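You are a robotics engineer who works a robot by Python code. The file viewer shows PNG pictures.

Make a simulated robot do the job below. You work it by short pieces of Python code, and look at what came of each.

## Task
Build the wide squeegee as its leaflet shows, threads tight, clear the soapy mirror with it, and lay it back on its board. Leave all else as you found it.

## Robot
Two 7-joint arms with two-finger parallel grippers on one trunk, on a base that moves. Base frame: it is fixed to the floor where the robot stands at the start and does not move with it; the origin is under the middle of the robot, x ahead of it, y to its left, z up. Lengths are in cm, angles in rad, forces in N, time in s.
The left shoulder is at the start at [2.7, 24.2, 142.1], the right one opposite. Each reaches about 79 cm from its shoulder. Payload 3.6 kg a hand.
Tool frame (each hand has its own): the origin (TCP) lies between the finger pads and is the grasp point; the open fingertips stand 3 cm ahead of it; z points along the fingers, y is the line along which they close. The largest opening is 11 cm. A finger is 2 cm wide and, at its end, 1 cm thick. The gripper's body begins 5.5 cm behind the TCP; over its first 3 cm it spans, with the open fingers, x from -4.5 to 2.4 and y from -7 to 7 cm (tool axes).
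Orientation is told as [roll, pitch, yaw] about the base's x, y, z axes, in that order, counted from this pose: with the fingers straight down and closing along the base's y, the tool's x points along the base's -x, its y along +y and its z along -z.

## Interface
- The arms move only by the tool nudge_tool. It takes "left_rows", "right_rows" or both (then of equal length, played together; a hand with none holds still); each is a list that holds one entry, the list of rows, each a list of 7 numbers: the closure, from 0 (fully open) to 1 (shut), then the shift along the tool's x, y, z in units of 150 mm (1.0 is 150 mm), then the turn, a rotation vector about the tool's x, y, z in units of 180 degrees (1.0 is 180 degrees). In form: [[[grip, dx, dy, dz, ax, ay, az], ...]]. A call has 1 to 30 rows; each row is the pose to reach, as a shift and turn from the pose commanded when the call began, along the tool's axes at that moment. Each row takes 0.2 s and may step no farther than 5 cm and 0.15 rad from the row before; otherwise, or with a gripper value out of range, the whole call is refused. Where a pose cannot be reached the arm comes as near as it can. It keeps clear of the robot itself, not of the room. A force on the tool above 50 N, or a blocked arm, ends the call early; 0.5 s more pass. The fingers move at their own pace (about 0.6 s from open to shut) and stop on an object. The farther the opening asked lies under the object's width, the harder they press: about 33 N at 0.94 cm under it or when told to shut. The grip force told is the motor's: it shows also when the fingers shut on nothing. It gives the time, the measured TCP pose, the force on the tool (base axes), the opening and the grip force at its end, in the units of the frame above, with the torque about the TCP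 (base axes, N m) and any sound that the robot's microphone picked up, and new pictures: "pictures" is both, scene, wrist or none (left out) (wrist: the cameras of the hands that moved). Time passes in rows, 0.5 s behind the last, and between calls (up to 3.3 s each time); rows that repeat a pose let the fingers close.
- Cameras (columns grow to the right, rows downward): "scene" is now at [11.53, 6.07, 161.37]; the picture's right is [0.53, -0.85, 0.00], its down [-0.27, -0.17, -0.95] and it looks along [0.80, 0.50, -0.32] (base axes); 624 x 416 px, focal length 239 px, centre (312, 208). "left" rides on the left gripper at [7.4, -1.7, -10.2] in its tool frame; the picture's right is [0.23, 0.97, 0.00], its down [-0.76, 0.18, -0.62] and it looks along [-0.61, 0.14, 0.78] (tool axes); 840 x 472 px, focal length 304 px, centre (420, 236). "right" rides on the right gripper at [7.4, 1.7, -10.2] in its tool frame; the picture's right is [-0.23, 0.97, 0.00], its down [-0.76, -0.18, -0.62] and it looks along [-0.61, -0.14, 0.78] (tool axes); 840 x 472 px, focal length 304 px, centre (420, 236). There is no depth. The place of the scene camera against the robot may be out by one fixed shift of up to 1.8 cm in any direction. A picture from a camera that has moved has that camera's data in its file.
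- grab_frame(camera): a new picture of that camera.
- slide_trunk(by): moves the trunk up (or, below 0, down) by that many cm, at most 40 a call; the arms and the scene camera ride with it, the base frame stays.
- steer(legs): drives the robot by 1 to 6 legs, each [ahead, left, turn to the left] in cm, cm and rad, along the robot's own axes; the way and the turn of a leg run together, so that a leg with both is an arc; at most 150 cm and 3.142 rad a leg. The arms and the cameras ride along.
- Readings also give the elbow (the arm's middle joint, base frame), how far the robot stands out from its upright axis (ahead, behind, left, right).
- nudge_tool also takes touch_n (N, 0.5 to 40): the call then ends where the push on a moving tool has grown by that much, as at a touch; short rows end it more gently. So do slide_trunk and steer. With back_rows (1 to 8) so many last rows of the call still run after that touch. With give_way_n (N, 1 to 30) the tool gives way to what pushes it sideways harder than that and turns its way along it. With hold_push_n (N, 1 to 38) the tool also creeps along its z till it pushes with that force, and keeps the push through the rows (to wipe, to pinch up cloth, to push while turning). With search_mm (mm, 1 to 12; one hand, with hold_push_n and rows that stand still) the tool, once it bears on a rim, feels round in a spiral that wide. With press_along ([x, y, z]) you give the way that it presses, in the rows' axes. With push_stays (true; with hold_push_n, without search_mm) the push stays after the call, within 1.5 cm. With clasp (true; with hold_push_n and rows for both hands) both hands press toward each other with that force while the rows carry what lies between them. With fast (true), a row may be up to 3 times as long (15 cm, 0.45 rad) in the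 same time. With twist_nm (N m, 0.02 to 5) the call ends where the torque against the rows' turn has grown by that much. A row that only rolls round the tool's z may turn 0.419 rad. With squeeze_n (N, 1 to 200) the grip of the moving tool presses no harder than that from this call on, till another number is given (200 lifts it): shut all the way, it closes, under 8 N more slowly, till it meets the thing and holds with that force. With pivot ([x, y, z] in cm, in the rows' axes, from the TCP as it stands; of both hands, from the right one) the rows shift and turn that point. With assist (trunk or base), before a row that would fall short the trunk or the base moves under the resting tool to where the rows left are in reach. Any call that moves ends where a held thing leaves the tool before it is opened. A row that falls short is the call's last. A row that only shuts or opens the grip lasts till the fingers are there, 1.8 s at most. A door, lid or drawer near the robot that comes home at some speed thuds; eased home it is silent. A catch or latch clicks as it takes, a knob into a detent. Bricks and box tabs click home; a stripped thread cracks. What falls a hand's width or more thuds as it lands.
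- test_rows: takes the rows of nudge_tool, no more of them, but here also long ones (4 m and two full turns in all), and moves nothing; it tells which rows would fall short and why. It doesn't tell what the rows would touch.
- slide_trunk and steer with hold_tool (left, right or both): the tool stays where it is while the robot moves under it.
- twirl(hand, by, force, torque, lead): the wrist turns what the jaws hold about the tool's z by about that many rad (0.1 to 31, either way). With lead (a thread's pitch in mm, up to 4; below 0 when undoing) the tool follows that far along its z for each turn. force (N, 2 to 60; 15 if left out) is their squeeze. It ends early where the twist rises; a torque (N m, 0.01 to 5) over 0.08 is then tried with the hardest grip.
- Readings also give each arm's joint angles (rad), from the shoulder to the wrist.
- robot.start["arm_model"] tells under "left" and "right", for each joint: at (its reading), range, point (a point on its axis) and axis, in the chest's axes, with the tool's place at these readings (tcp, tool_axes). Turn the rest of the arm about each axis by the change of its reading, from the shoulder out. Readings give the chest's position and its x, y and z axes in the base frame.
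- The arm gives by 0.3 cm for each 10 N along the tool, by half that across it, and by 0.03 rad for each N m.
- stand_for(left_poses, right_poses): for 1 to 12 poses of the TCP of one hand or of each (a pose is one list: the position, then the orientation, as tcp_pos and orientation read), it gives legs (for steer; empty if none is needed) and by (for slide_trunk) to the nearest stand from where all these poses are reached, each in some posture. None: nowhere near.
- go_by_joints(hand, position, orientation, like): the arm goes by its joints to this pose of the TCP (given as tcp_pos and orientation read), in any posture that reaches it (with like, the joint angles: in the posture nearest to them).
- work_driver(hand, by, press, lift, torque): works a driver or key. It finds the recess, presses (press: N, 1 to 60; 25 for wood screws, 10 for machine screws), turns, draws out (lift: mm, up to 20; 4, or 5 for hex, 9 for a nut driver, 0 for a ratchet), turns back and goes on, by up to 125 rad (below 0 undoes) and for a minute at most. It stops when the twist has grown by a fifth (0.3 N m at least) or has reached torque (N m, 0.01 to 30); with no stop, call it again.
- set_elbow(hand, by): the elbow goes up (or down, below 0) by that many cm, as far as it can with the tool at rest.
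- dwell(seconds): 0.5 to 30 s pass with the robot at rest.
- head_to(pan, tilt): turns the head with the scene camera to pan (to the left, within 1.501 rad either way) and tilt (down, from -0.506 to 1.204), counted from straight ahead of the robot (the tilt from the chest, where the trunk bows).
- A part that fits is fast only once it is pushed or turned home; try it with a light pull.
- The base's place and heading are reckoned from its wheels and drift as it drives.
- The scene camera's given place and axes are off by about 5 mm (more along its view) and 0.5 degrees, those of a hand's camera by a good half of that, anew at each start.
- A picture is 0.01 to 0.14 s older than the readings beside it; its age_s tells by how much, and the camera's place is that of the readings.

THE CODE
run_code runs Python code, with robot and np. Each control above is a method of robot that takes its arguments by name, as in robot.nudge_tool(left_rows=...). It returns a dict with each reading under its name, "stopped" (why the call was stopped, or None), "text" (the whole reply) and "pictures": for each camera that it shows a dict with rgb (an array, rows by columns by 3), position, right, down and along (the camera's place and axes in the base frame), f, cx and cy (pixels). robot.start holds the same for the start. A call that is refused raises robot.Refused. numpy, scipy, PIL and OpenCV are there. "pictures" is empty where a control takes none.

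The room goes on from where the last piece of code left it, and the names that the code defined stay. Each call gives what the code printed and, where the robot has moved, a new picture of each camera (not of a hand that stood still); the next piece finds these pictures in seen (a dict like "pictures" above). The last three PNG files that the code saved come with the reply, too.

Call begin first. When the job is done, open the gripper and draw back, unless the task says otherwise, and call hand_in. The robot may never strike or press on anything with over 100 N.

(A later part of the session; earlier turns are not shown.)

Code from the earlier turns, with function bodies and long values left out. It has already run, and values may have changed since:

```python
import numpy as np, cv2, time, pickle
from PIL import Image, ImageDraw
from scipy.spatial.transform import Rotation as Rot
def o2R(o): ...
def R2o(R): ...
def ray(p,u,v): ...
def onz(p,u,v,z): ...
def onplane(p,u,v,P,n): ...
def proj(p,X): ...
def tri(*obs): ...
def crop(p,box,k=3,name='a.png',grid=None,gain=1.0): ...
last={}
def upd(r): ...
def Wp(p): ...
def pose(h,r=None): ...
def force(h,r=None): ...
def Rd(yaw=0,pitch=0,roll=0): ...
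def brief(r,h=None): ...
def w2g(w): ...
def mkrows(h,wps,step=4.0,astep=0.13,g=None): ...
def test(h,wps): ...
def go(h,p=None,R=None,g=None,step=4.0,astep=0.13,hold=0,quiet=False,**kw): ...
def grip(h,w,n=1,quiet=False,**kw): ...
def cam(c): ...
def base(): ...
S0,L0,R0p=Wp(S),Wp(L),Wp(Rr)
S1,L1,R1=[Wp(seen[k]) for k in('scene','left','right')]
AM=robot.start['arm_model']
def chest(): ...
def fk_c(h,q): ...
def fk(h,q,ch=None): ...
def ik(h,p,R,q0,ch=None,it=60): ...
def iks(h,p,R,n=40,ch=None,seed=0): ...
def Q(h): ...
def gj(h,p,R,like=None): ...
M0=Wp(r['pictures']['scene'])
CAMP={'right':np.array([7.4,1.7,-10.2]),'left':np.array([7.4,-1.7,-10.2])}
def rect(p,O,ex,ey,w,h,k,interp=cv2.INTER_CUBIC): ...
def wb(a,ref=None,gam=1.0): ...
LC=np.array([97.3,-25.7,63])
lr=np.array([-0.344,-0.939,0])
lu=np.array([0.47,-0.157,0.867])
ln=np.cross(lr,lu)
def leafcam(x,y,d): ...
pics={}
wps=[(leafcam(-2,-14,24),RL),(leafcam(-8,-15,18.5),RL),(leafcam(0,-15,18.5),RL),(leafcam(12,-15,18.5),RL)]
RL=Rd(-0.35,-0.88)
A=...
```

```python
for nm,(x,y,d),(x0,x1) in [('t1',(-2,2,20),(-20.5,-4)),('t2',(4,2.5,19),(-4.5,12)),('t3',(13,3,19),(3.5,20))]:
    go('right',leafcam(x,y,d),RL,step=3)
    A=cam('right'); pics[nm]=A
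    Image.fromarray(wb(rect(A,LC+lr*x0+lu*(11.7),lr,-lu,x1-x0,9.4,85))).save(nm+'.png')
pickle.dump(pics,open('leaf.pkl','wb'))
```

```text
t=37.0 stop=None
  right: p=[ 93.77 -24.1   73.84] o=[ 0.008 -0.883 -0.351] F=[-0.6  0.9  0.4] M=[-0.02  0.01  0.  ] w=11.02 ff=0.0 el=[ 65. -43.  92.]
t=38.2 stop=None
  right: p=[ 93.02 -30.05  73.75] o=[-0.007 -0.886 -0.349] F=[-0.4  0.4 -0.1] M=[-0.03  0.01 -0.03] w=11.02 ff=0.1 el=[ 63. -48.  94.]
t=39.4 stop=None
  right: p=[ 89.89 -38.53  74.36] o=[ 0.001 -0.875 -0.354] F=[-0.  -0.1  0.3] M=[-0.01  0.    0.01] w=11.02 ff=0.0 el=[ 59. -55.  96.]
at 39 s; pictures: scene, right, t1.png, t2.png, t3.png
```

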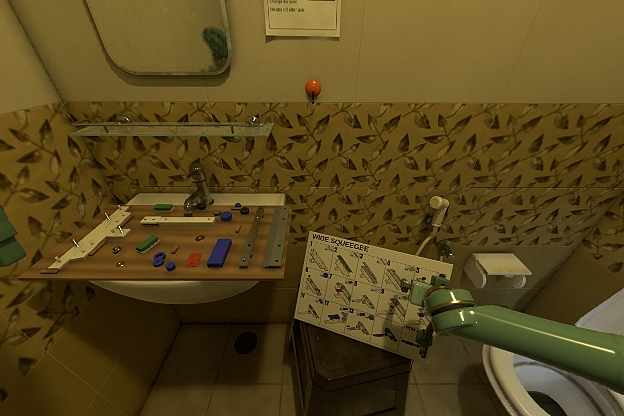

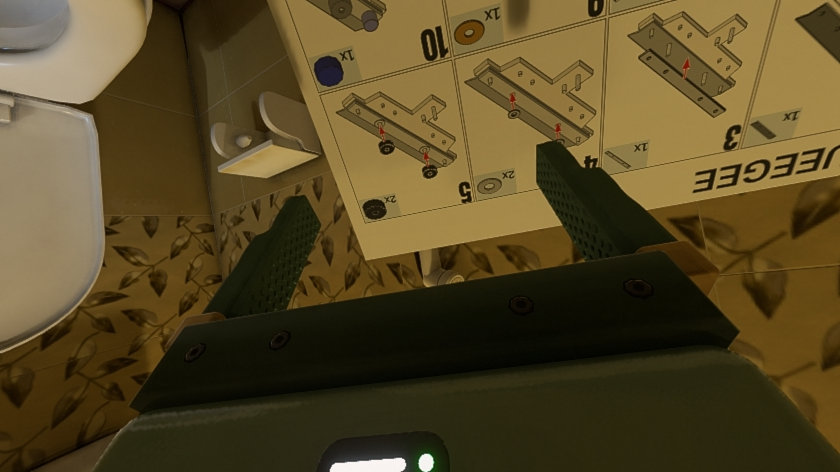

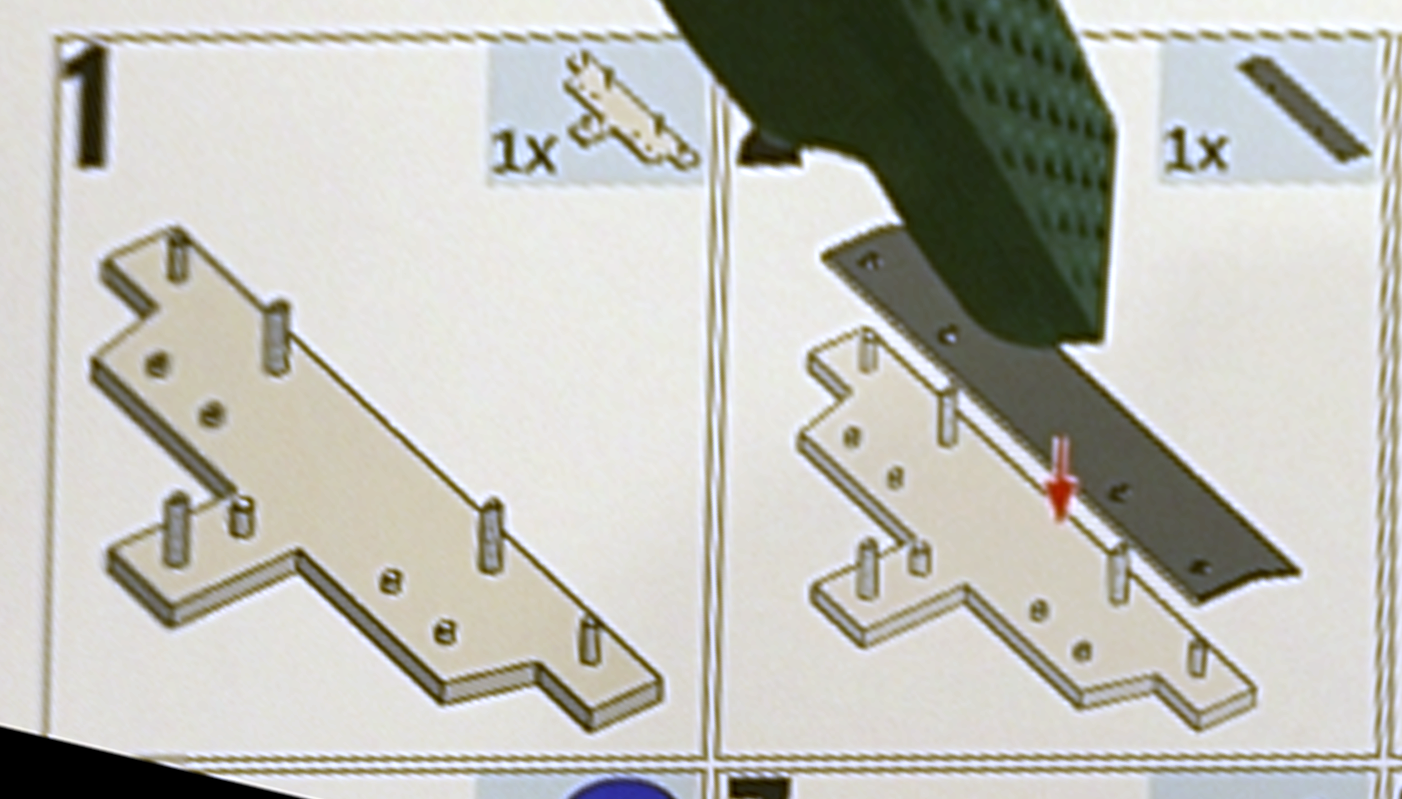

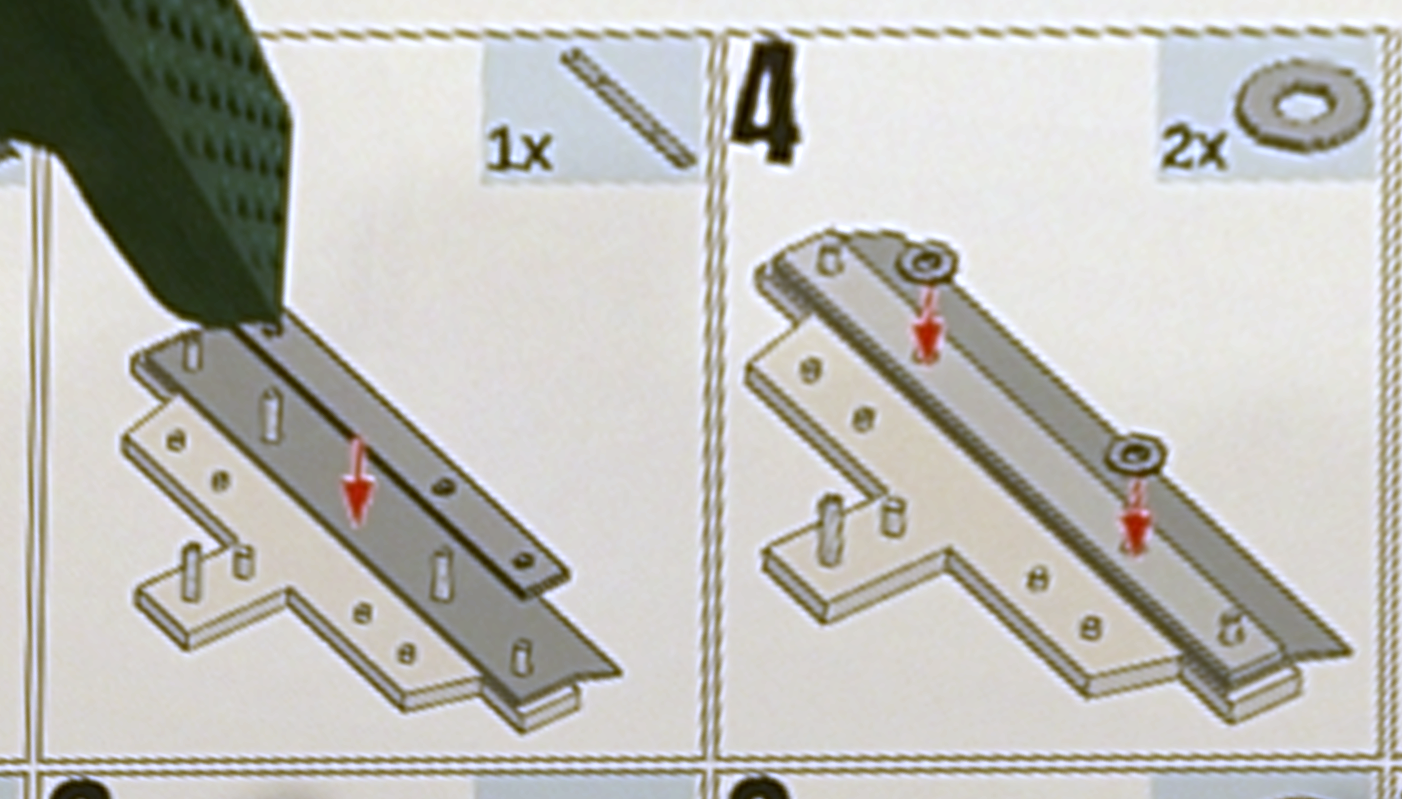

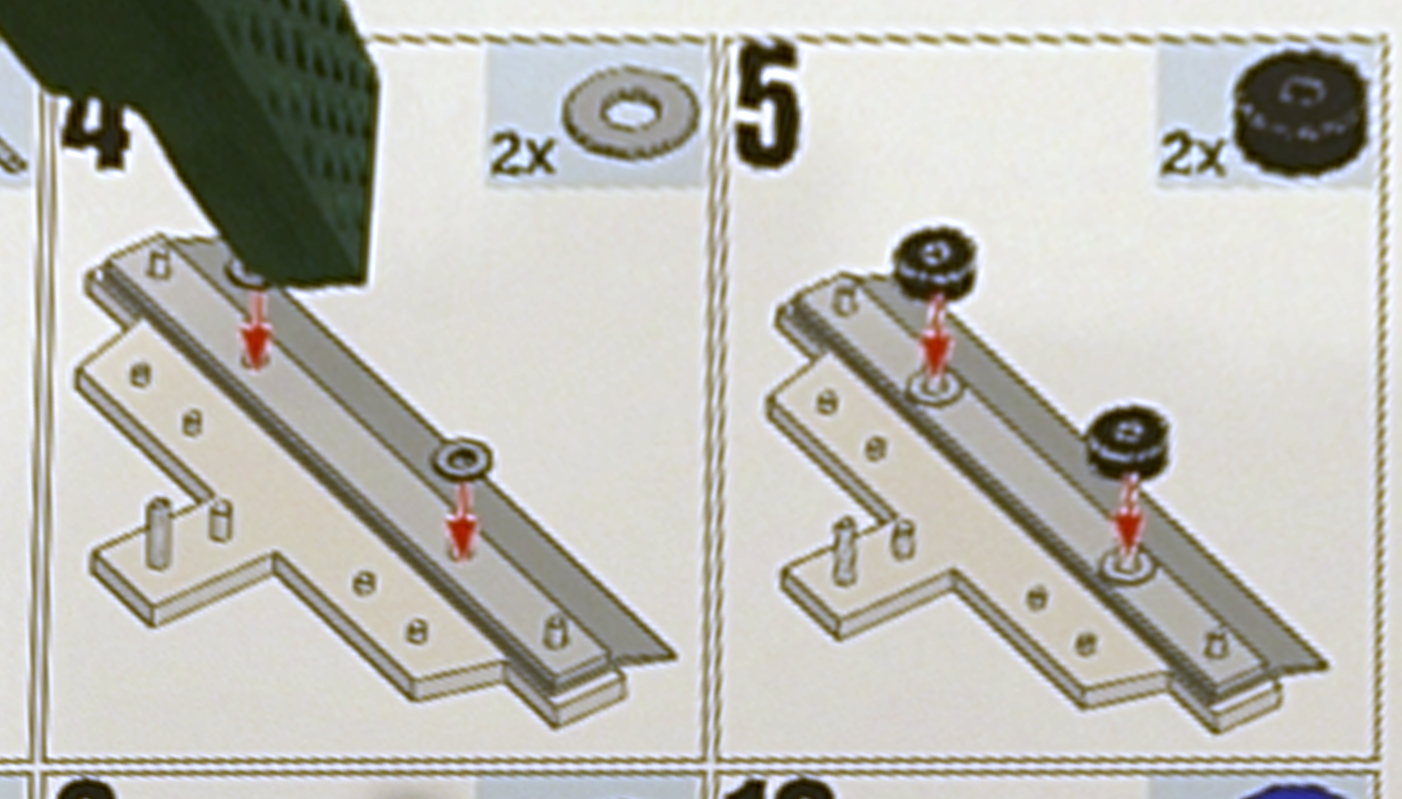

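```python
go('right',(78,-32,92),Rd(-0.1,-0.4))
go('right',(75,-25,104),Rd(0,0.6))
A=cam('right')
r=upd(robot.head_to(pan=0.0,tilt=1.2)); print(r['stands out'],r['trunk travel left (down, up)'],chest(),base())
S2=Wp(r['pictures']['scene'])
crop(A,(0,0,840,300),1.8,'a.png',gain=1.6,grid=50)
crop(S2,(0,0,624,416),2,'b.png',gain=1.6,grid=50)
```

```text
t=41.1 stop=None
  right: p=[ 78.   -32.28  91.71] o=[ 0.002 -0.404 -0.099] F=[-0.1  0.6  0.4] M=[-0.    0.04  0.01] w=11.02 ff=0.1 el=[ 59. -58. 106.]
t=42.8 stop=None
  right: p=[ 75.77 -26.81 100.59] o=[-0.014  0.321 -0.026] F=[0.4 0.4 1.2] M=[ 0.    0.   -0.04] w=11.02 ff=0.1 el=[ 65. -50. 119.]
[57.6, 30.4, 56.9, 48.2] [-21.5, 54.8] (array([ 38.31 ,  -9.085, 110.27 ]), array([[ 0.972, -0.002,  0.234],
       [ 0.002,  1.   ,  0.001],
       [-0.234, -0.   ,  0.972]])) [29.802 -9.405  0.   ]
at 44 s; pictures: scene, right, a.png, b.png
```

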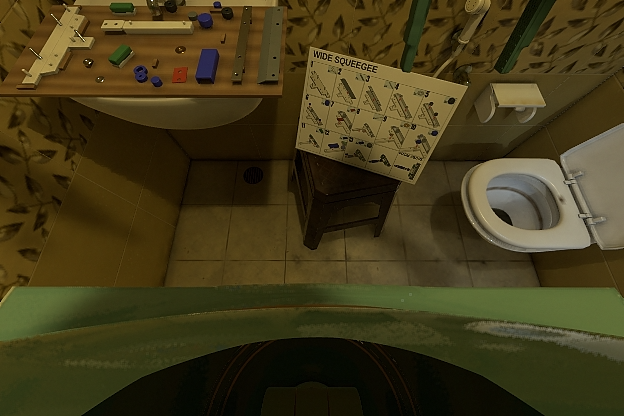

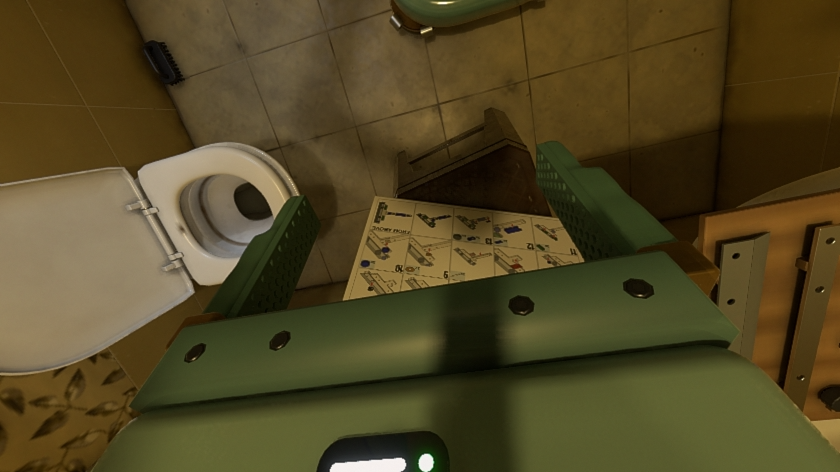

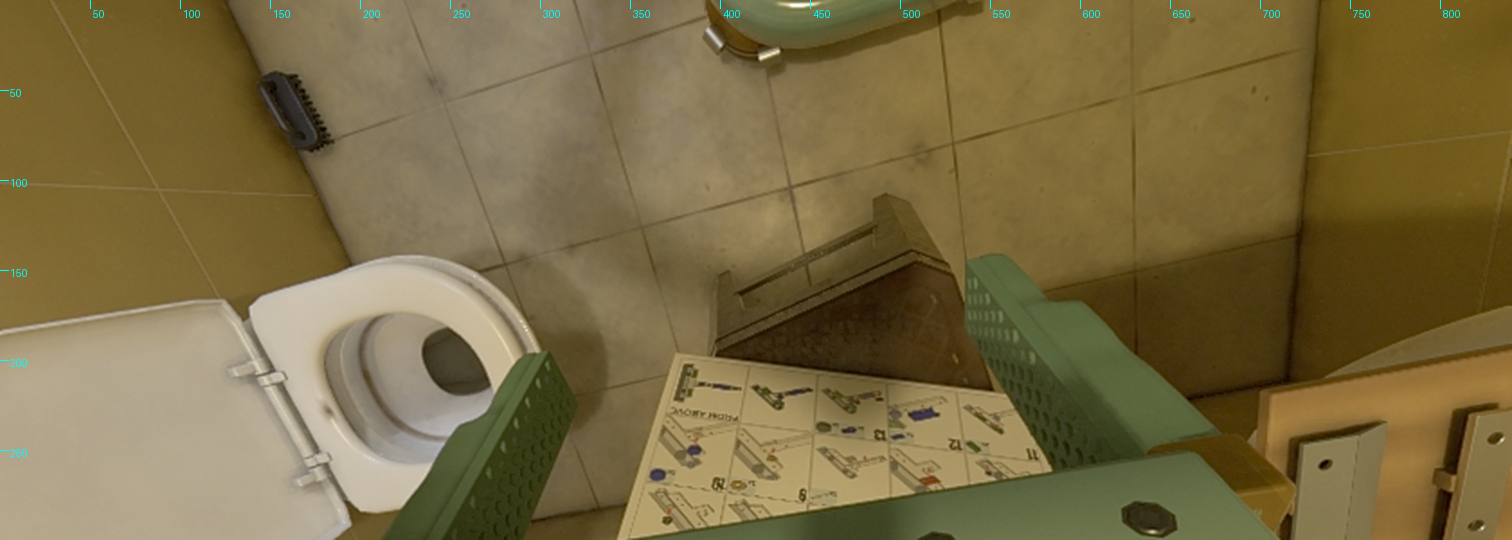

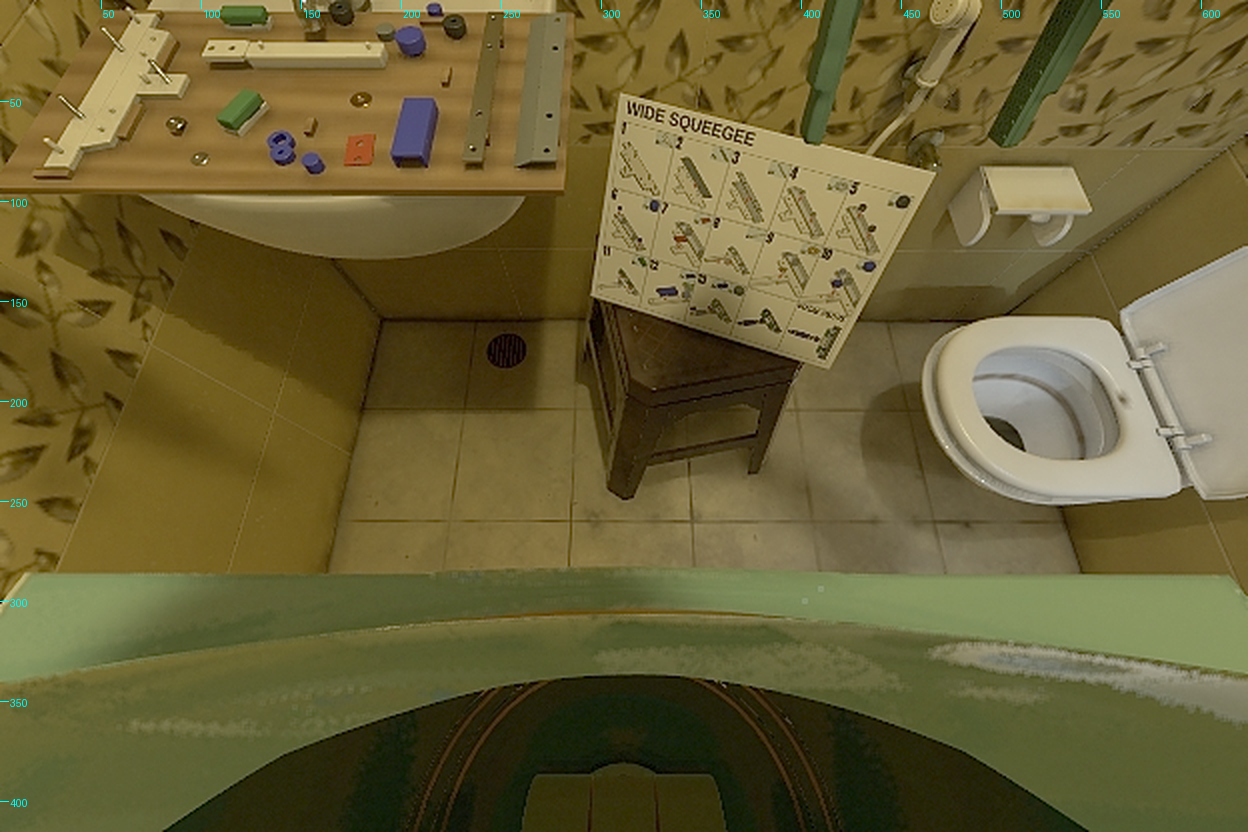

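```python
for z in (5,15,25): print(z,[onz(A,u,v,z).round(1) for u,v in[(395,22),(427,33),(450,26),(520,7),(545,4)]])
print('stool foot',onz(A,492,108,0),onz(S2,313,249,0), onz(A,402,152,0),onz(S2,377,237,0), onz(S2,294,183,0))
print('left wall',onz(S2,165,285,0),onz(S2,191,160,0),onz(A,730,20,0),onz(A,717,205,0))
S3=Wp(M0) if False else M0
print(Q('right'),Q('left'))
r=upd(robot.head_to(pan=0.55,tilt=0.3)); S4=Wp(r['pictures']['scene'])
crop(S4,(0,0,624,416),2.2,'a.png',gain=1.4,grid=50)
r=upd(robot.head_to(pan=1.4,tilt=0.45)); S5=Wp(r['pictures']['scene'])
crop(S5,(0,0,624,416),2,'b.png',gain=1.4,grid=50)
```

```text
5 [array([ 41., -34.,   5.]), array([ 46.3, -25.3,   5. ]), array([ 46.3, -18.3,   5. ]), array([47. ,  2.2,  5. ]), array([48.1,  9. ,  5. ])]
15 [array([ 43.9, -33.2,  15. ]), array([ 48.7, -25.3,  15. ]), array([ 48.7, -18.9,  15. ]), array([49.3, -0.3, 15. ]), array([50.3,  5.9, 15. ])]
25 [array([ 46.8, -32.3,  25. ]), array([ 51.1, -25.2,  25. ]), array([ 51.1, -19.5,  25. ]), array([51.6, -2.9, 25. ]), array([52.5,  2.7, 25. ])]
stool foot [71.675 -9.168  0.   ] [72.561 -9.551  0.   ] [ 78.449 -42.597   0.   ] [ 78.859 -42.679   0.   ] [110.034   1.18    0.   ]
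left wall [55.011 61.749  0.   ] [125.047  62.144   0.   ] [64.753 61.176  0.   ] [121.934  61.805   0.   ]
[ 2.173  0.668 -1.78   1.747  2.855 -2.11   1.81 ] [ 0.054  2.182  0.314  1.873  2.855 -1.944  1.058]
at 47 s; pictures: scene, a.png, b.png
```

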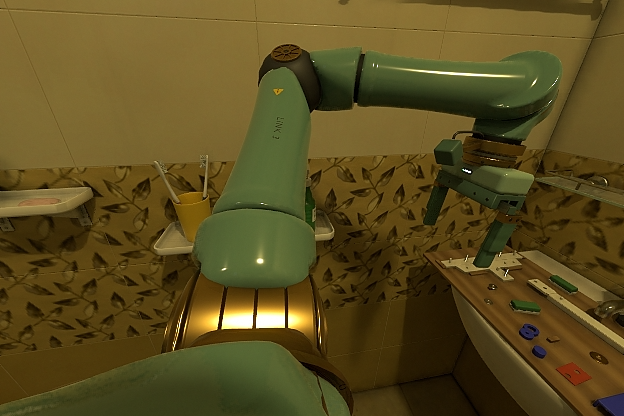

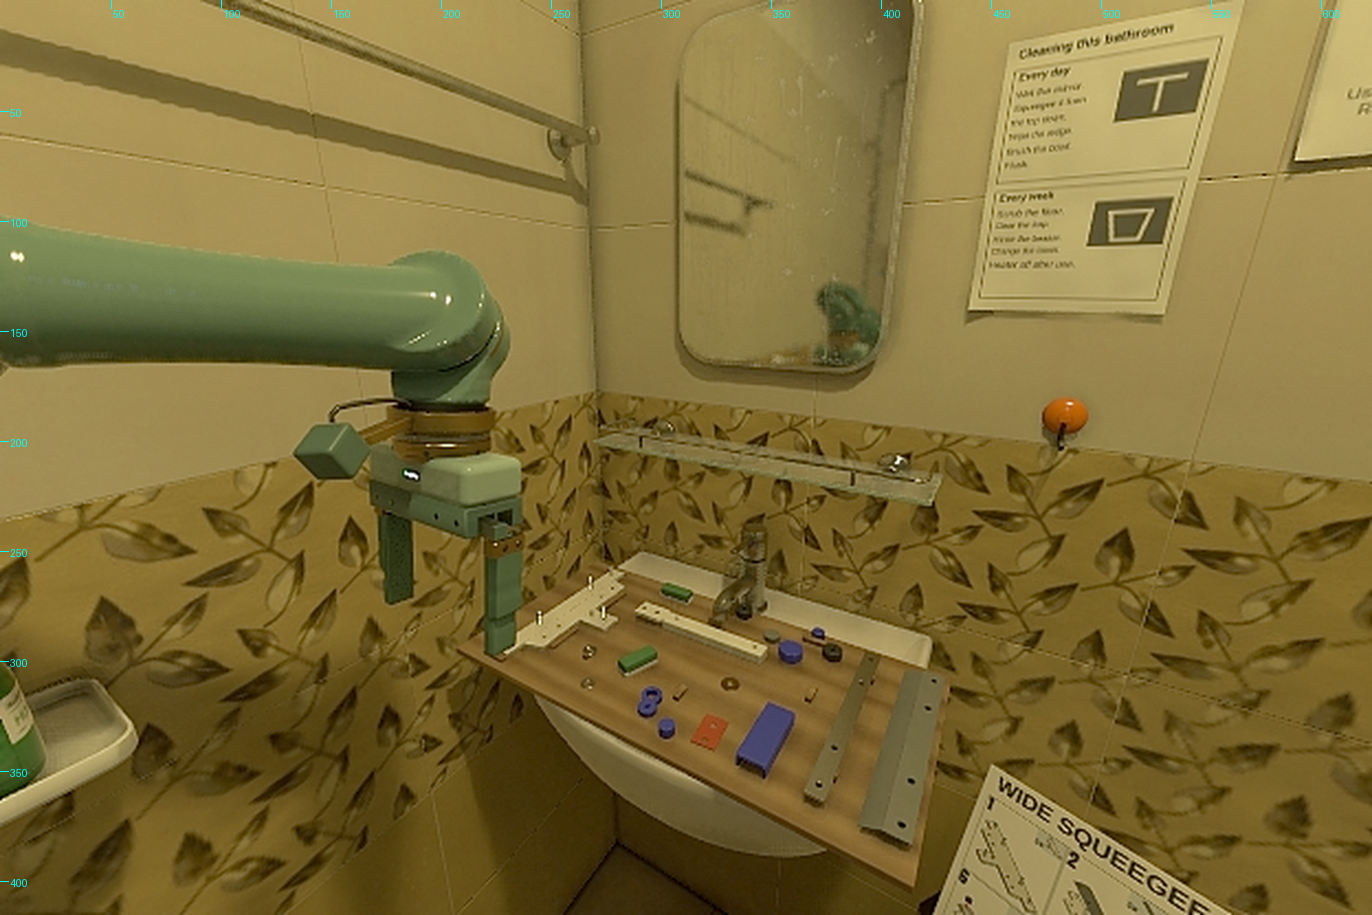

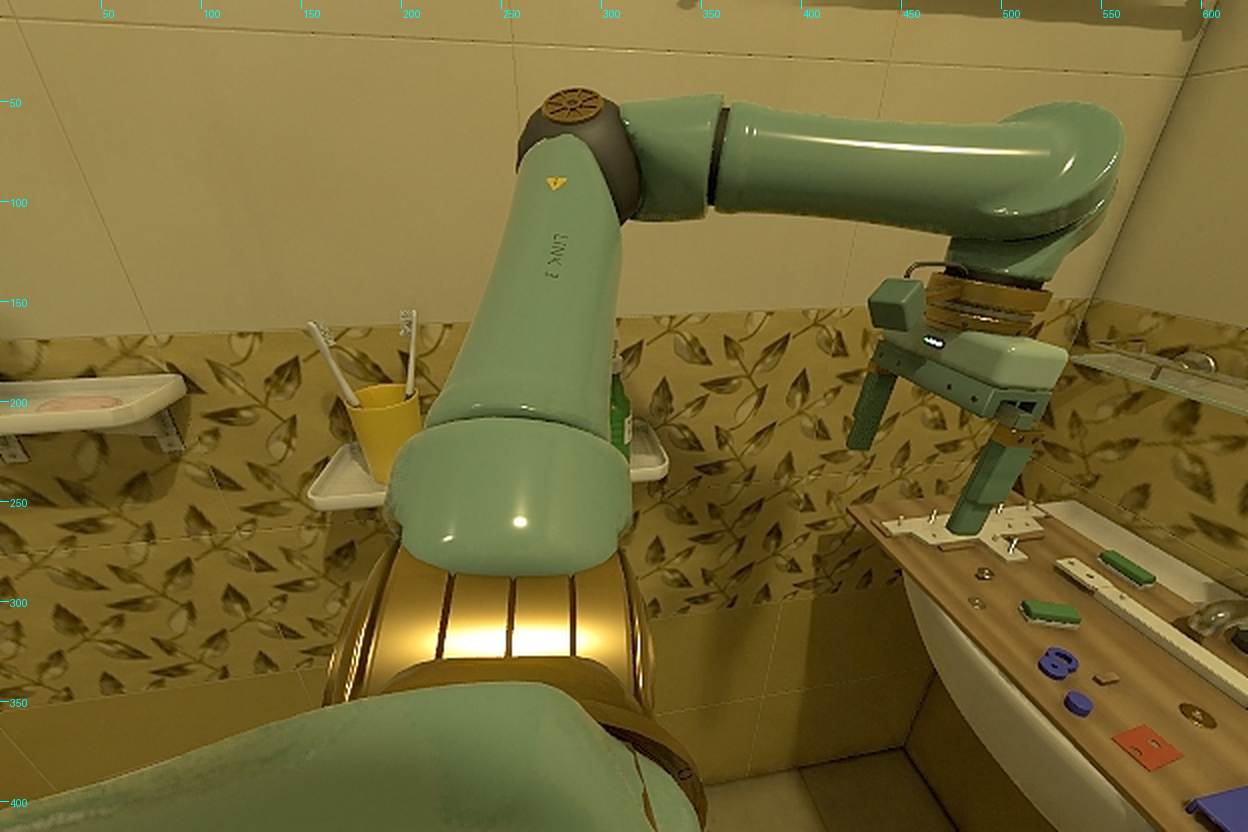

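```python
print('tray corner',tri((S0,182,366),(L0,568,82),(S4,61,335),(S5,332,235)))
print('tray back corner',onz(S5,156,250,97))
print('soap top',tri((S0,142,330),(L0,660,48)))
print('shelf FR',tri((S1,282,187),(S4,424,229),(S0,354,251)))
print('shelf FL',tri((S1,144,187),(S4,270,200),(M0,235,317)))
print('towel end far',tri((M0,234,200),(S4,268,61)))
print('towel mount far',tri((M0,220,197),(S4,254,65)))
print('towel mount near',onplane(S0,113,166,(0,61.7,0),(0,1,0)))
print('spout tip',tri((S4,326,283),(S5,593,314),(S1,226,231)))
print('tap top',tri((S4,342,237),(S1,225,197)))
for nm,(u,v) in dict(L=(268,230),R=(347,240),T=(308,168),B=(308,286)).items(): print('mirror',nm,onplane(M0,u,v,(123,0,0),(1,0,0)))
print('hook',tri((S4,484,188),(S1,313,148)))
```

```text
tray corner (array([55.974, 48.498, 96.874]), [1.35, 0.1, 0.97, 0.5])
tray back corner [17.617 49.333 97.   ]
soap top (array([ 48.955,  50.522, 114.94 ]), [0.02, 0.02])
shelf FR (array([113.544,   1.939, 106.591]), [0.18, 0.17, 0.28])
shelf FL (array([112.666,  52.037, 107.153]), [0.28, 0.18, 0.46])
towel end far (array([119.147,  55.346, 151.988]), [0.08, 0.08])
towel mount far (array([121.93 ,  64.384, 152.567]), [0.17, 0.17])
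towel mount near [ 61.642  61.7   152.006]
spout tip (array([118.262,  31.024,  78.331]), [1.0, 0.36, 0.76])
tap top (array([123.736,  28.678,  94.286]), [0.08, 0.08])
mirror L [123.     42.915 140.103]
mirror R [123.     11.271 139.219]
mirror T [123.     25.883 164.229]
mirror B [123.     26.005 119.439]
hook (array([126.164,  -9.31 , 116.006]), [0.02, 0.02])
at 47 s; pictures: none, as the robot has not moved
```

```python
c,C=chest()
for dz in (0,10):
  ch=(c+np.array([18.,20.5,dz]),C)
  for tgt,yaw in [((99,0,90),0),((100,45,90),0),((90,25,90),0),((108,45,90),0)]:
    print('dz',dz,tgt,yaw)
    sol=iks('left',tgt,Rd(yaw),n=40,ch=ch)
    sol=[x for x in sol if x[1][5]<0 and x[0]>0.15]; sol.sort(key=lambda x:x[2][2])
    for m,q,e in sol[::max(1,len(sol)//4)]: print('   ',round(m,2),q.round(2),e.round())
```

```text
dz 0 (99, 0, 90) 0
dz 0 (100, 45, 90) 0
    0.29 [ 1.17  0.88 -0.7   1.75  2.26 -2.57  1.66] [76. 59. 99.]
    0.19 [-0.62  2.38  0.48  1.75  2.36 -1.18  0.89] [ 77.  56. 123.]
dz 0 (90, 25, 90) 0
    0.26 [ 2.42  0.48 -2.3   2.16  2.17 -1.12  1.68] [ 83.  48. 125.]
dz 0 (108, 45, 90) 0
    0.26 [ 1.3   0.64 -0.68  1.34  2.07 -2.6   1.45] [82. 53. 99.]
dz 10 (99, 0, 90) 0
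dz 10 (100, 45, 90) 0
    0.25 [ 0.79  0.64 -0.35  1.69  1.87 -2.61  1.46] [74. 53. 99.]
    0.19 [-0.91  2.38  0.55  1.69  2.14 -0.99  0.91] [ 81.  56. 127.]
    0.17 [-0.89  2.4   0.51  1.69  2.15 -0.97  0.89] [ 81.  56. 128.]
dz 10 (90, 25, 90) 0
    0.33 [ 0.96  0.54 -0.97  2.09  1.98 -2.53  2.21] [ 78.  50. 100.]
    0.35 [ 0.97  0.55 -0.98  2.09  1.97 -2.51  2.2 ] [ 78.  50. 100.]
    0.19 [ 2.16  0.42 -2.38  2.09  1.82 -0.99  1.8 ] [ 86.  46. 128.]
dz 10 (108, 45, 90) 0
    0.17 [ 0.98  0.22 -0.    1.26  1.33 -2.69  1.07] [81. 42. 99.]
    0.2 [ 1.01 -0.01  0.33  1.26  0.86 -2.67  0.77] [ 82.  36. 100.]
    0.3 [ 1.    0.38 -0.23  1.26  1.5  -2.56  1.13] [ 80.  46. 101.]
    0.22 [ 1.11 -0.18  0.63  1.26  0.34 -2.46  0.4 ] [ 83.  32. 102.]
    0.22 [ 1.11 -0.18  0.63  1.26  0.34 -2.46  0.4 ] [ 83.  32. 102.]
at 47 s; pictures: none, as the robot has not moved
```

```python
go('right',(72,-30,100),Rd(0,-0.4)); print(Q('right'))
c,C=chest()
for tgt,R in [((76,12,102),Rd(0,-0.3)),((76,12,100),Rd(0,0))]:
    sol=iks('left',tgt,R,n=120)
    sol=[x for x in sol if x[0]>0.1]; sol.sort(key=lambda x:(x[1][5]>0,x[2][2]))
    print(tgt)
    for m,q,e in sol[::max(1,len(sol)//14)]: print('   ',round(m,2),q.round(2),e.round())
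```

```text
t=49.0 stop=None
  right: p=[ 72.11 -29.98  99.94] o=[ 0.001 -0.399 -0.004] F=[0.6 0.6 0.7] M=[ 0.03 -0.01  0.  ] w=11.02 ff=0.0 el=[ 58. -58. 117.]
[ 2.18   1.016 -1.642  2.454  2.075 -1.847  2.032]
(76, 12, 102)
    0.15 [ 1.53  0.79 -0.86  2.22  2.57 -2.72  2.4 ] [ 63.  36. 105.]
    0.15 [ 1.54  0.8  -0.86  2.22  2.56 -2.71  2.4 ] [ 63.  36. 105.]
    0.2 [ 1.55  0.81 -0.88  2.22  2.53 -2.66  2.36] [ 63.  36. 106.]
    0.27 [ 1.58  0.82 -0.92  2.22  2.49 -2.59  2.31] [ 63.  36. 106.]
    0.27 [ 1.58  0.82 -0.92  2.22  2.48 -2.59  2.3 ] [ 63.  36. 107.]
    0.29 [ 1.6   0.83 -0.94  2.22  2.47 -2.57  2.29] [ 63.  37. 107.]
    0.3 [ 2.26  0.94 -1.71  2.22  2.2  -1.81  1.84] [ 59.  39. 119.]
    0.3 [ 2.26  0.94 -1.71  2.22  2.2  -1.81  1.84] [ 59.  39. 119.]
    0.3 [-0.76  2.22  1.28  2.22  2.18 -1.7   1.78] [ 58.  38. 121.]
    0.3 [ 2.64  0.84 -2.16  2.22  2.17 -1.46  1.65] [ 56.  37. 125.]
    0.3 [ 2.65  0.84 -2.17  2.22  2.17 -1.45  1.65] [ 56.  37. 126.]
    0.2 [ 2.77  0.77 -2.32  2.22  2.18 -1.31  1.57] [ 55.  35. 128.]
    0.1 [ 1.61  0.84 -0.96  2.22 -2.71  2.53 -2.9 ] [ 63.  37. 107.]
    0.12 [ 1.63  0.84 -0.98  2.22 -2.69  2.51 -2.88] [ 63.  37. 107.]
    0.17 [ 1.66  0.86 -1.01  2.22 -2.63  2.45 -2.83] [ 62.  37. 108.]
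    0.25 [ 1.73  0.88 -1.1   2.22 -2.54  2.35 -2.76] [ 62.  38. 109.]
    0.3 [ 1.84  0.91 -1.22  2.22 -2.41  2.22 -2.66] [ 61.  38. 111.]
    0.3 [ 1.88  0.92 -1.28  2.22 -2.37  2.17 -2.63] [ 61.  38. 112.]
    0.3 [ 1.94  0.93 -1.34  2.22 -2.32  2.11 -2.59] [ 61.  38. 113.]
    0.3 [ 1.94  0.93 -1.35  2.22 -2.31  2.1  -2.59] [ 61.  38. 113.]
    0.3 [ 1.95  0.93 -1.36  2.22 -2.3   2.09 -2.58] [ 61.  38. 114.]
    0.3 [ 2.49  0.9  -1.98  2.22 -1.92  1.61 -2.37] [ 58.  38. 123.]
    0.26 [-0.48  2.3   0.96  2.22 -1.79  1.44 -2.32] [ 56.  37. 126.]
    0.2 [ 2.76  0.78 -2.32  2.22 -1.7   1.31 -2.3 ] [ 55.  35. 128.]
    0.16 [ 2.81  0.75 -2.37  2.22 -1.65  1.26 -2.3 ] [ 55.  35. 129.]
(76, 12, 100)
    0.12 [ 1.62  0.78 -1.03  2.01  2.74 -2.66  2.32] [ 64.  35. 107.]
    0.12 [ 1.62  0.78 -1.03  2.01  2.74 -2.66  2.32] [ 64.  35. 107.]
    0.19 [ 1.68  0.81 -1.1   2.01  2.67 -2.54  2.21] [ 64.  36. 108.]
    0.22 [ 1.71  0.82 -1.15  2.01  2.64 -2.48  2.17] [ 63.  36. 109.]
    0.39 [ 2.19  0.86 -1.73  2.01  2.48 -1.93  1.76] [ 61.  37. 118.]
    0.39 [ 2.23  0.85 -1.78  2.01  2.47 -1.89  1.73] [ 61.  37. 119.]
    0.39 [ 2.31  0.84 -1.88  2.01  2.47 -1.82  1.68] [ 61.  37. 120.]
    0.23 [-0.71  2.34  1.11  2.01  2.47 -1.69  1.59] [ 60.  36. 123.]
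    0.34 [ 2.58  0.74 -2.23  2.01  2.49 -1.53  1.46] [ 59.  34. 126.]
    0.24 [ 2.65  0.7  -2.32  2.01  2.52 -1.45  1.39] [ 58.  33. 127.]
    0.12 [ 1.75  0.83 -1.19  2.01 -2.39  2.43 -2.88] [ 63.  36. 110.]
    0.14 [ 1.77  0.83 -1.21  2.01 -2.36  2.4  -2.86] [ 63.  36. 110.]
    0.17 [ 1.8   0.84 -1.26  2.01 -2.31  2.35 -2.83] [ 63.  36. 111.]
    0.19 [ 1.83  0.84 -1.29  2.01 -2.28  2.32 -2.81] [ 63.  37. 111.]
    0.25 [ 1.92  0.86 -1.4   2.01 -2.17  2.21 -2.75] [ 62.  37. 113.]
    0.25 [ 1.92  0.86 -1.4   2.01 -2.17  2.2  -2.75] [ 62.  37. 113.]
    0.3 [ 2.01  0.87 -1.51  2.01 -2.08  2.11 -2.7 ] [ 62.  37. 115.]
    0.38 [ 2.22  0.86 -1.77  2.01 -1.89  1.9  -2.63] [ 61.  37. 118.]
    0.42 [ 2.46  0.79 -2.08  2.01 -1.67  1.66 -2.58] [ 60.  36. 123.]
    0.2 [-0.63  2.37  1.    2.01 -1.62  1.61 -2.58] [ 59.  35. 124.]
    0.34 [ 2.58  0.74 -2.23  2.01 -1.55  1.53 -2.58] [ 59.  34. 126.]
    0.22 [ 2.66  0.68 -2.34  2.01 -1.44  1.43 -2.58] [ 58.  33. 128.]
    0.2 [ 2.68  0.67 -2.36  2.01 -1.42  1.42 -2.59] [ 58.  33. 128.]
    0.19 [ 2.69  0.67 -2.38  2.01 -1.41  1.4  -2.59] [ 58.  33. 128.]
at 49 s; pictures: scene, right
```

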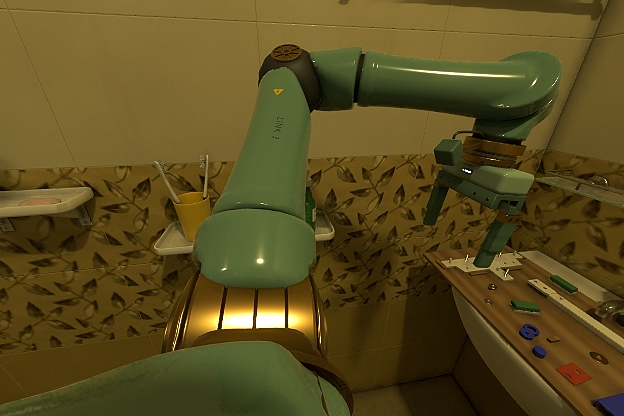

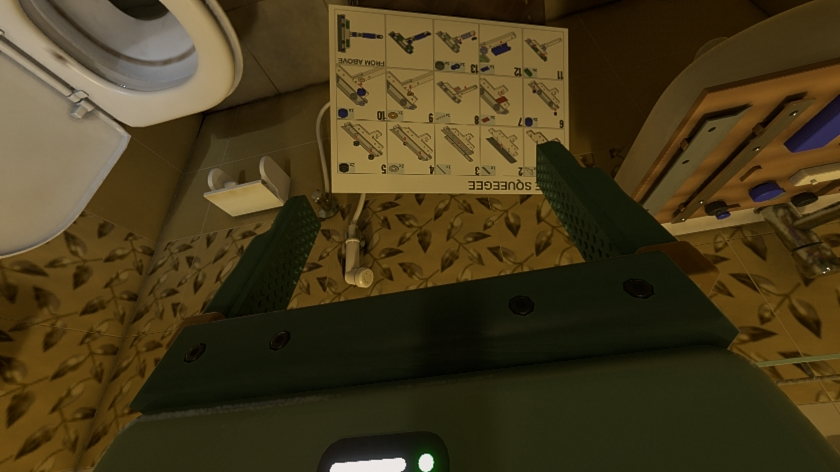

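```python
TR=[(chest(),base())]
for i in range(4):
    r=upd(robot.slide_trunk(by=7)); TR.append((chest(),base())); print(chest()[0]-np.r_[base()[:2],0], np.arcsin(-chest()[1][2,0]), r['stopped'])
brief(r)
r=upd(robot.head_to(pan=0.3,tilt=0.6))
```

```text
[  6.024   0.258 117.15 ] 0.16373055993381366 None
[  3.98    0.339 123.96 ] 0.1043894883106811 None
[  2.274   0.27  131.21 ] 0.06033660262688576 None
[  1.204   0.27  138.15 ] 0.030704824453596558 None
t=54.6 stop=None
  left: p=[ 71.1   30.57 135.7 ] o=[0.    0.126 0.002] F=[0.  0.4 0.4] M=[ 0.03  0.05 -0.03] w=10.97 ff=0.0 el=[ 45.  38. 156.]
  right: p=[ 72.09 -30.08 127.93] o=[ 0.001 -0.399 -0.   ] F=[ 0.   0.1 -0.8] M=[0.04 0.01 0.  ] w=11.02 ff=0.1 el=[ 53. -57. 144.]
at 56 s; pictures: scene, right, left
```

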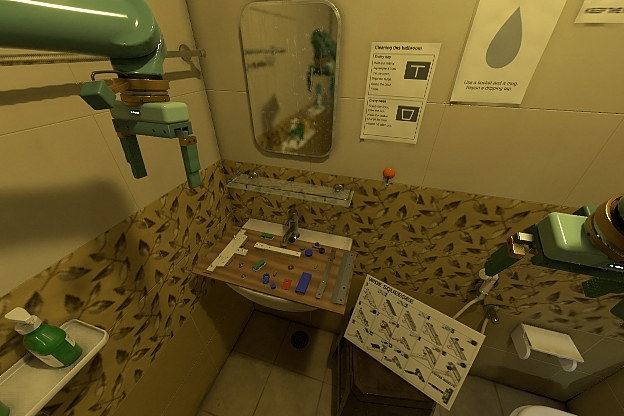

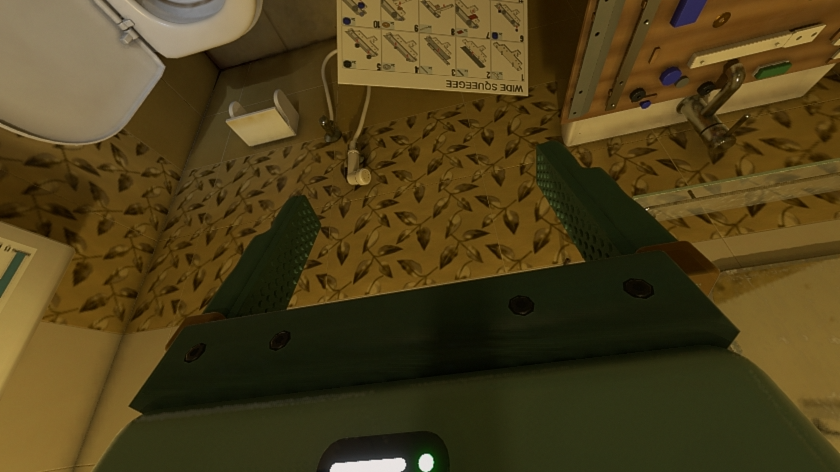

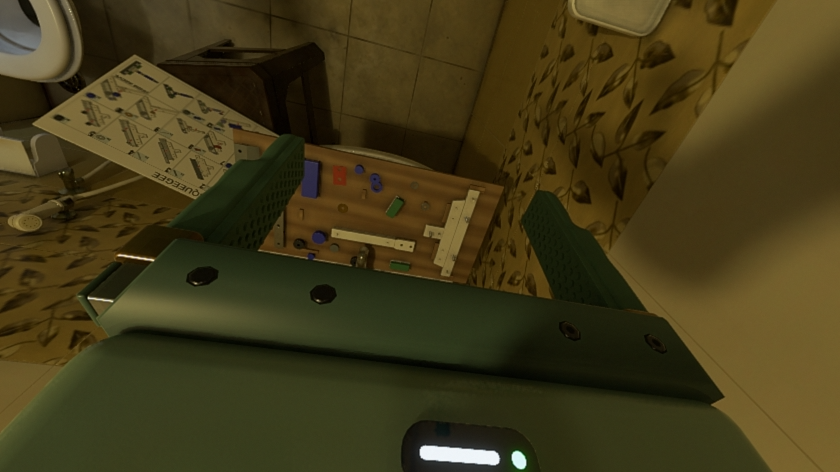

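```python
h6=r'''
ZS=[110.27,117.15,123.96,131.21,138.15,142.1,160]; US=[8.5,6.02,3.98,2.27,1.2,0.88,0.5]; PS=[0.236,0.1637,0.1044,0.0603,0.0307,0.0185,0]
def chest_at(u0,v0,hd,z):
    Rz=Rot.from_euler('z',hd).as_matrix()
    return np.array([u0,v0,0])+Rz@np.array([np.interp(z,ZS,US),0.2,z]), Rz@Rot.from_euler('y',np.interp(z,ZS,PS)).as_matrix()
def margin(h,q):
    lo,hi=np.array(AM[h]['range']).T; return float(np.minimum(q-lo,hi-q).min())
def okel(e): return e[1]<53 and not(e[0]<63 and e[2]<123 and e[1]>40) and e[2]>95
SEEDS=[[0.9,0.4,-0.5,1.7,1.7,-2.5,1.6],[1.3,0.6,-1.1,1.5,1.7,-2.0,1.5],[1.8,0.3,-1.8,1.3,1.7,-1.5,1.3],[1.1,-0.1,0.5,1.3,0.4,-2.4,0.4],[1.0,0.0,-0.8,1.2,1.0,-2.0,1.5],[1.0,0.3,-0.2,1.3,1.2,-2.5,0.]]
def best(h,p,R,ch):
    b=(-1,None,None)
    for s0 in SEEDS:
        q,e=ik(h,p,R,s0,ch,it=30)
        if e<2e-3:
            el=fk(h,q,ch)[2][3]; m=margin(h,q)
            if okel(el) and m>b[0]: b=(m,q,el)
    return b
'''
open('h6.py','w').write(h6); exec(h6)
T=[(99,0,90),(109,8,88),(109,25,88),(89,20,88),(90,45,90),(100,45,90),(110,45,90)]
t0=time.time()
for st in [(47,3,0),(47,9,0),(52,12,-0.3),(50,6,-0.2),(58,20,0)]:
  for z in (117,124,131):
    ch=chest_at(*st,z)
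    print(st,z,[round(best('left',p,Rd(0),ch)[0],2) for p in T])
print(time.time()-t0)
```

```text
(47, 3, 0) 117 [0.43, 0.4, 0.81, 0.46, 0.26, 0.85, 0.68]
(47, 3, 0) 124 [0.35, -1, 0.63, 0.65, 0.2, 1.04, -1]
(47, 3, 0) 131 [0.19, -1, -1, 0.87, 0.52, 0.89, -1]
(47, 9, 0) 117 [0.22, -1, 0.72, 0.53, -1, 0.2, 0.85]
(47, 9, 0) 124 [0.1, -1, 0.54, 0.72, 0.35, 0.6, 0.31]
(47, 9, 0) 131 [-1, -1, -1, 0.83, 0.23, 1.03, -1]
(52, 12, -0.3) 117 [0.64, 0.79, 0.81, 0.12, 0.02, 0.02, 0.21]
(52, 12, -0.3) 124 [0.58, 0.72, 1.02, 0.31, 0.02, 0.14, 0.61]
(52, 12, -0.3) 131 [0.5, 0.56, 1.04, 0.53, 0.21, 0.72, 0.96]
(50, 6, -0.2) 117 [0.67, 0.77, 0.84, 0.19, 0.02, 0.32, 0.91]
(50, 6, -0.2) 124 [0.61, 0.68, 1.04, 0.38, 0.05, 0.6, 1.08]
(50, 6, -0.2) 131 [0.52, 0.49, 0.94, 0.6, 0.32, 0.95, 0.74]
(58, 20, 0) 117 [-1, 0.11, 0.68, 0.41, -1, -1, -1]
(58, 20, 0) 124 [-1, -1, 0.6, 0.57, -1, -1, 0.12]
(58, 20, 0) 131 [-1, -1, 0.49, 0.63, -1, 0.33, 0.68]
5.441812515258789
at 56 s; pictures: none, as the robot has not moved
```

```python
tgt=(74,14,112)
m,q,el=best('left',tgt,Rd(0),chest()); print(m,q,el)
q0=Q('left')
for a in np.linspace(0,1,7):
    p,R,pts=fk('left',q0+(q-q0)*a); print(p.round(),pts[3].round(),pts[5].round())
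gj('left',tgt,Rd(0),like=q); print(last['stands out'])
```

```text
0.7048454082563886 [ 1.113  0.787 -1.146  1.808  1.981 -2.115  1.65 ] [ 54.521  35.199 127.922]
[ 71.  30. 136.] [ 45.  38. 156.] [ 73.  30. 155.]
[ 66.  40. 133.] [ 39.  42. 152.] [ 68.  41. 152.]
[ 63.  44. 126.] [ 36.  45. 145.] [ 64.  46. 145.]
[ 63.  42. 118.] [ 36.  46. 137.] [ 65.  45. 136.]
[ 66.  34. 112.] [ 40.  44. 131.] [ 69.  38. 130.]
[ 70.  24. 110.] [ 47.  41. 127.] [ 73.  27. 129.]
[ 74.  14. 112.] [ 55.  35. 128.] [ 74.  14. 131.]
t=59.8 stop=None
  left: p=[ 73.85  14.08 112.02] o=[ 0.002  0.001 -0.001] F=[-0.4 -0.   0.3] M=[ 0.    0.   -0.01] w=10.97 ff=0.1 el=[ 55.  36. 129.]
  q [ 1.136  0.791 -1.178  1.808  1.981 -2.091  1.644]
[49.6, 30.4, 51.9, 53.9]
at 60 s; pictures: scene, left
```

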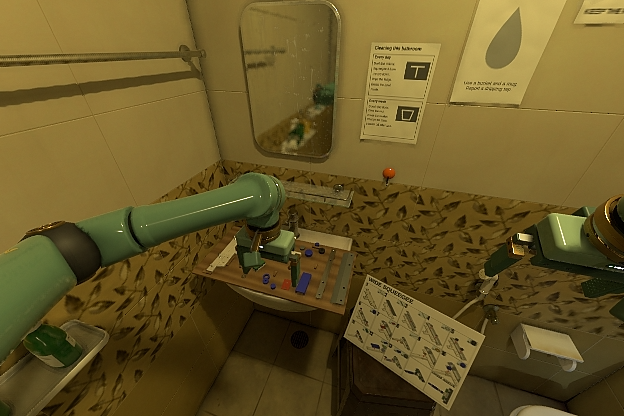

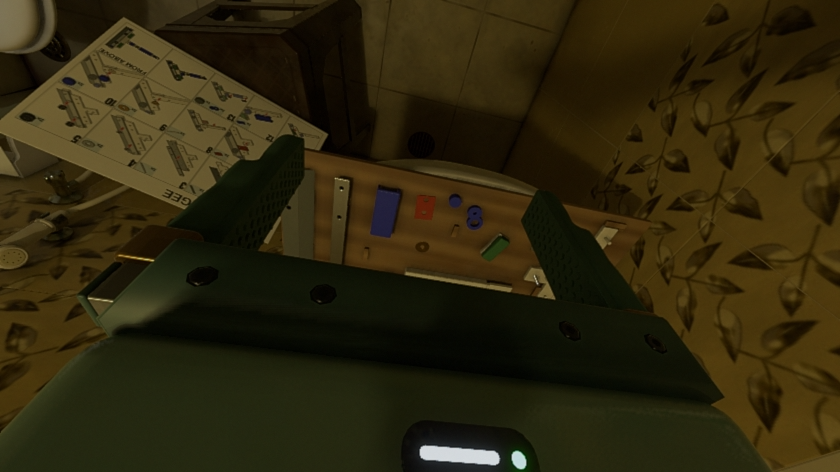

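```python
r=upd(robot.steer(legs=[[0,0,-0.15],[0,16,0],[16,0,0]])); brief(r); print(base(), r['stands out'])
r=upd(robot.slide_trunk(by=-12)); brief(r); print(chest()[0])
r=upd(robot.head_to(pan=0.5,tilt=0.75))
```

```text
t=64.2 stop=None
  left: p=[ 95.31  20.31 111.94] o=[ 0.     0.001 -0.154] F=[-0.2 -0.  -1.2] M=[-0.02 -0.02 -0.02] w=10.97 ff=0.0 el=[ 79.  44. 128.]
  right: p=[ 86.59 -22.95 127.97] o=[ 0.005 -0.399 -0.156] F=[ 0.5  0.2 -0.2] M=[-0.02 -0.02  0.01] w=11.02 ff=0.0 el=[ 64. -46. 145.]
[47.963  4.695 -0.15 ] [49.6, 29.4, 51.8, 54.0]
t=66.3 stop=None
  left: p=[ 95.38  20.24 100.01] o=[ 0.     0.001 -0.154] F=[ 0.3 -0.2 -0.4] M=[-0.01  0.    0.03] w=10.97 ff=0.1 el=[ 82.  46. 121.]
  right: p=[ 86.45 -22.93 115.98] o=[ 0.005 -0.401 -0.156] F=[-0.2  0.2 -0.1] M=[-0.   -0.01  0.03] w=11.02 ff=0.0 el=[ 65. -47. 133.]
[ 51.3     3.738 126.03 ]
at 67 s; pictures: scene, right, left
```

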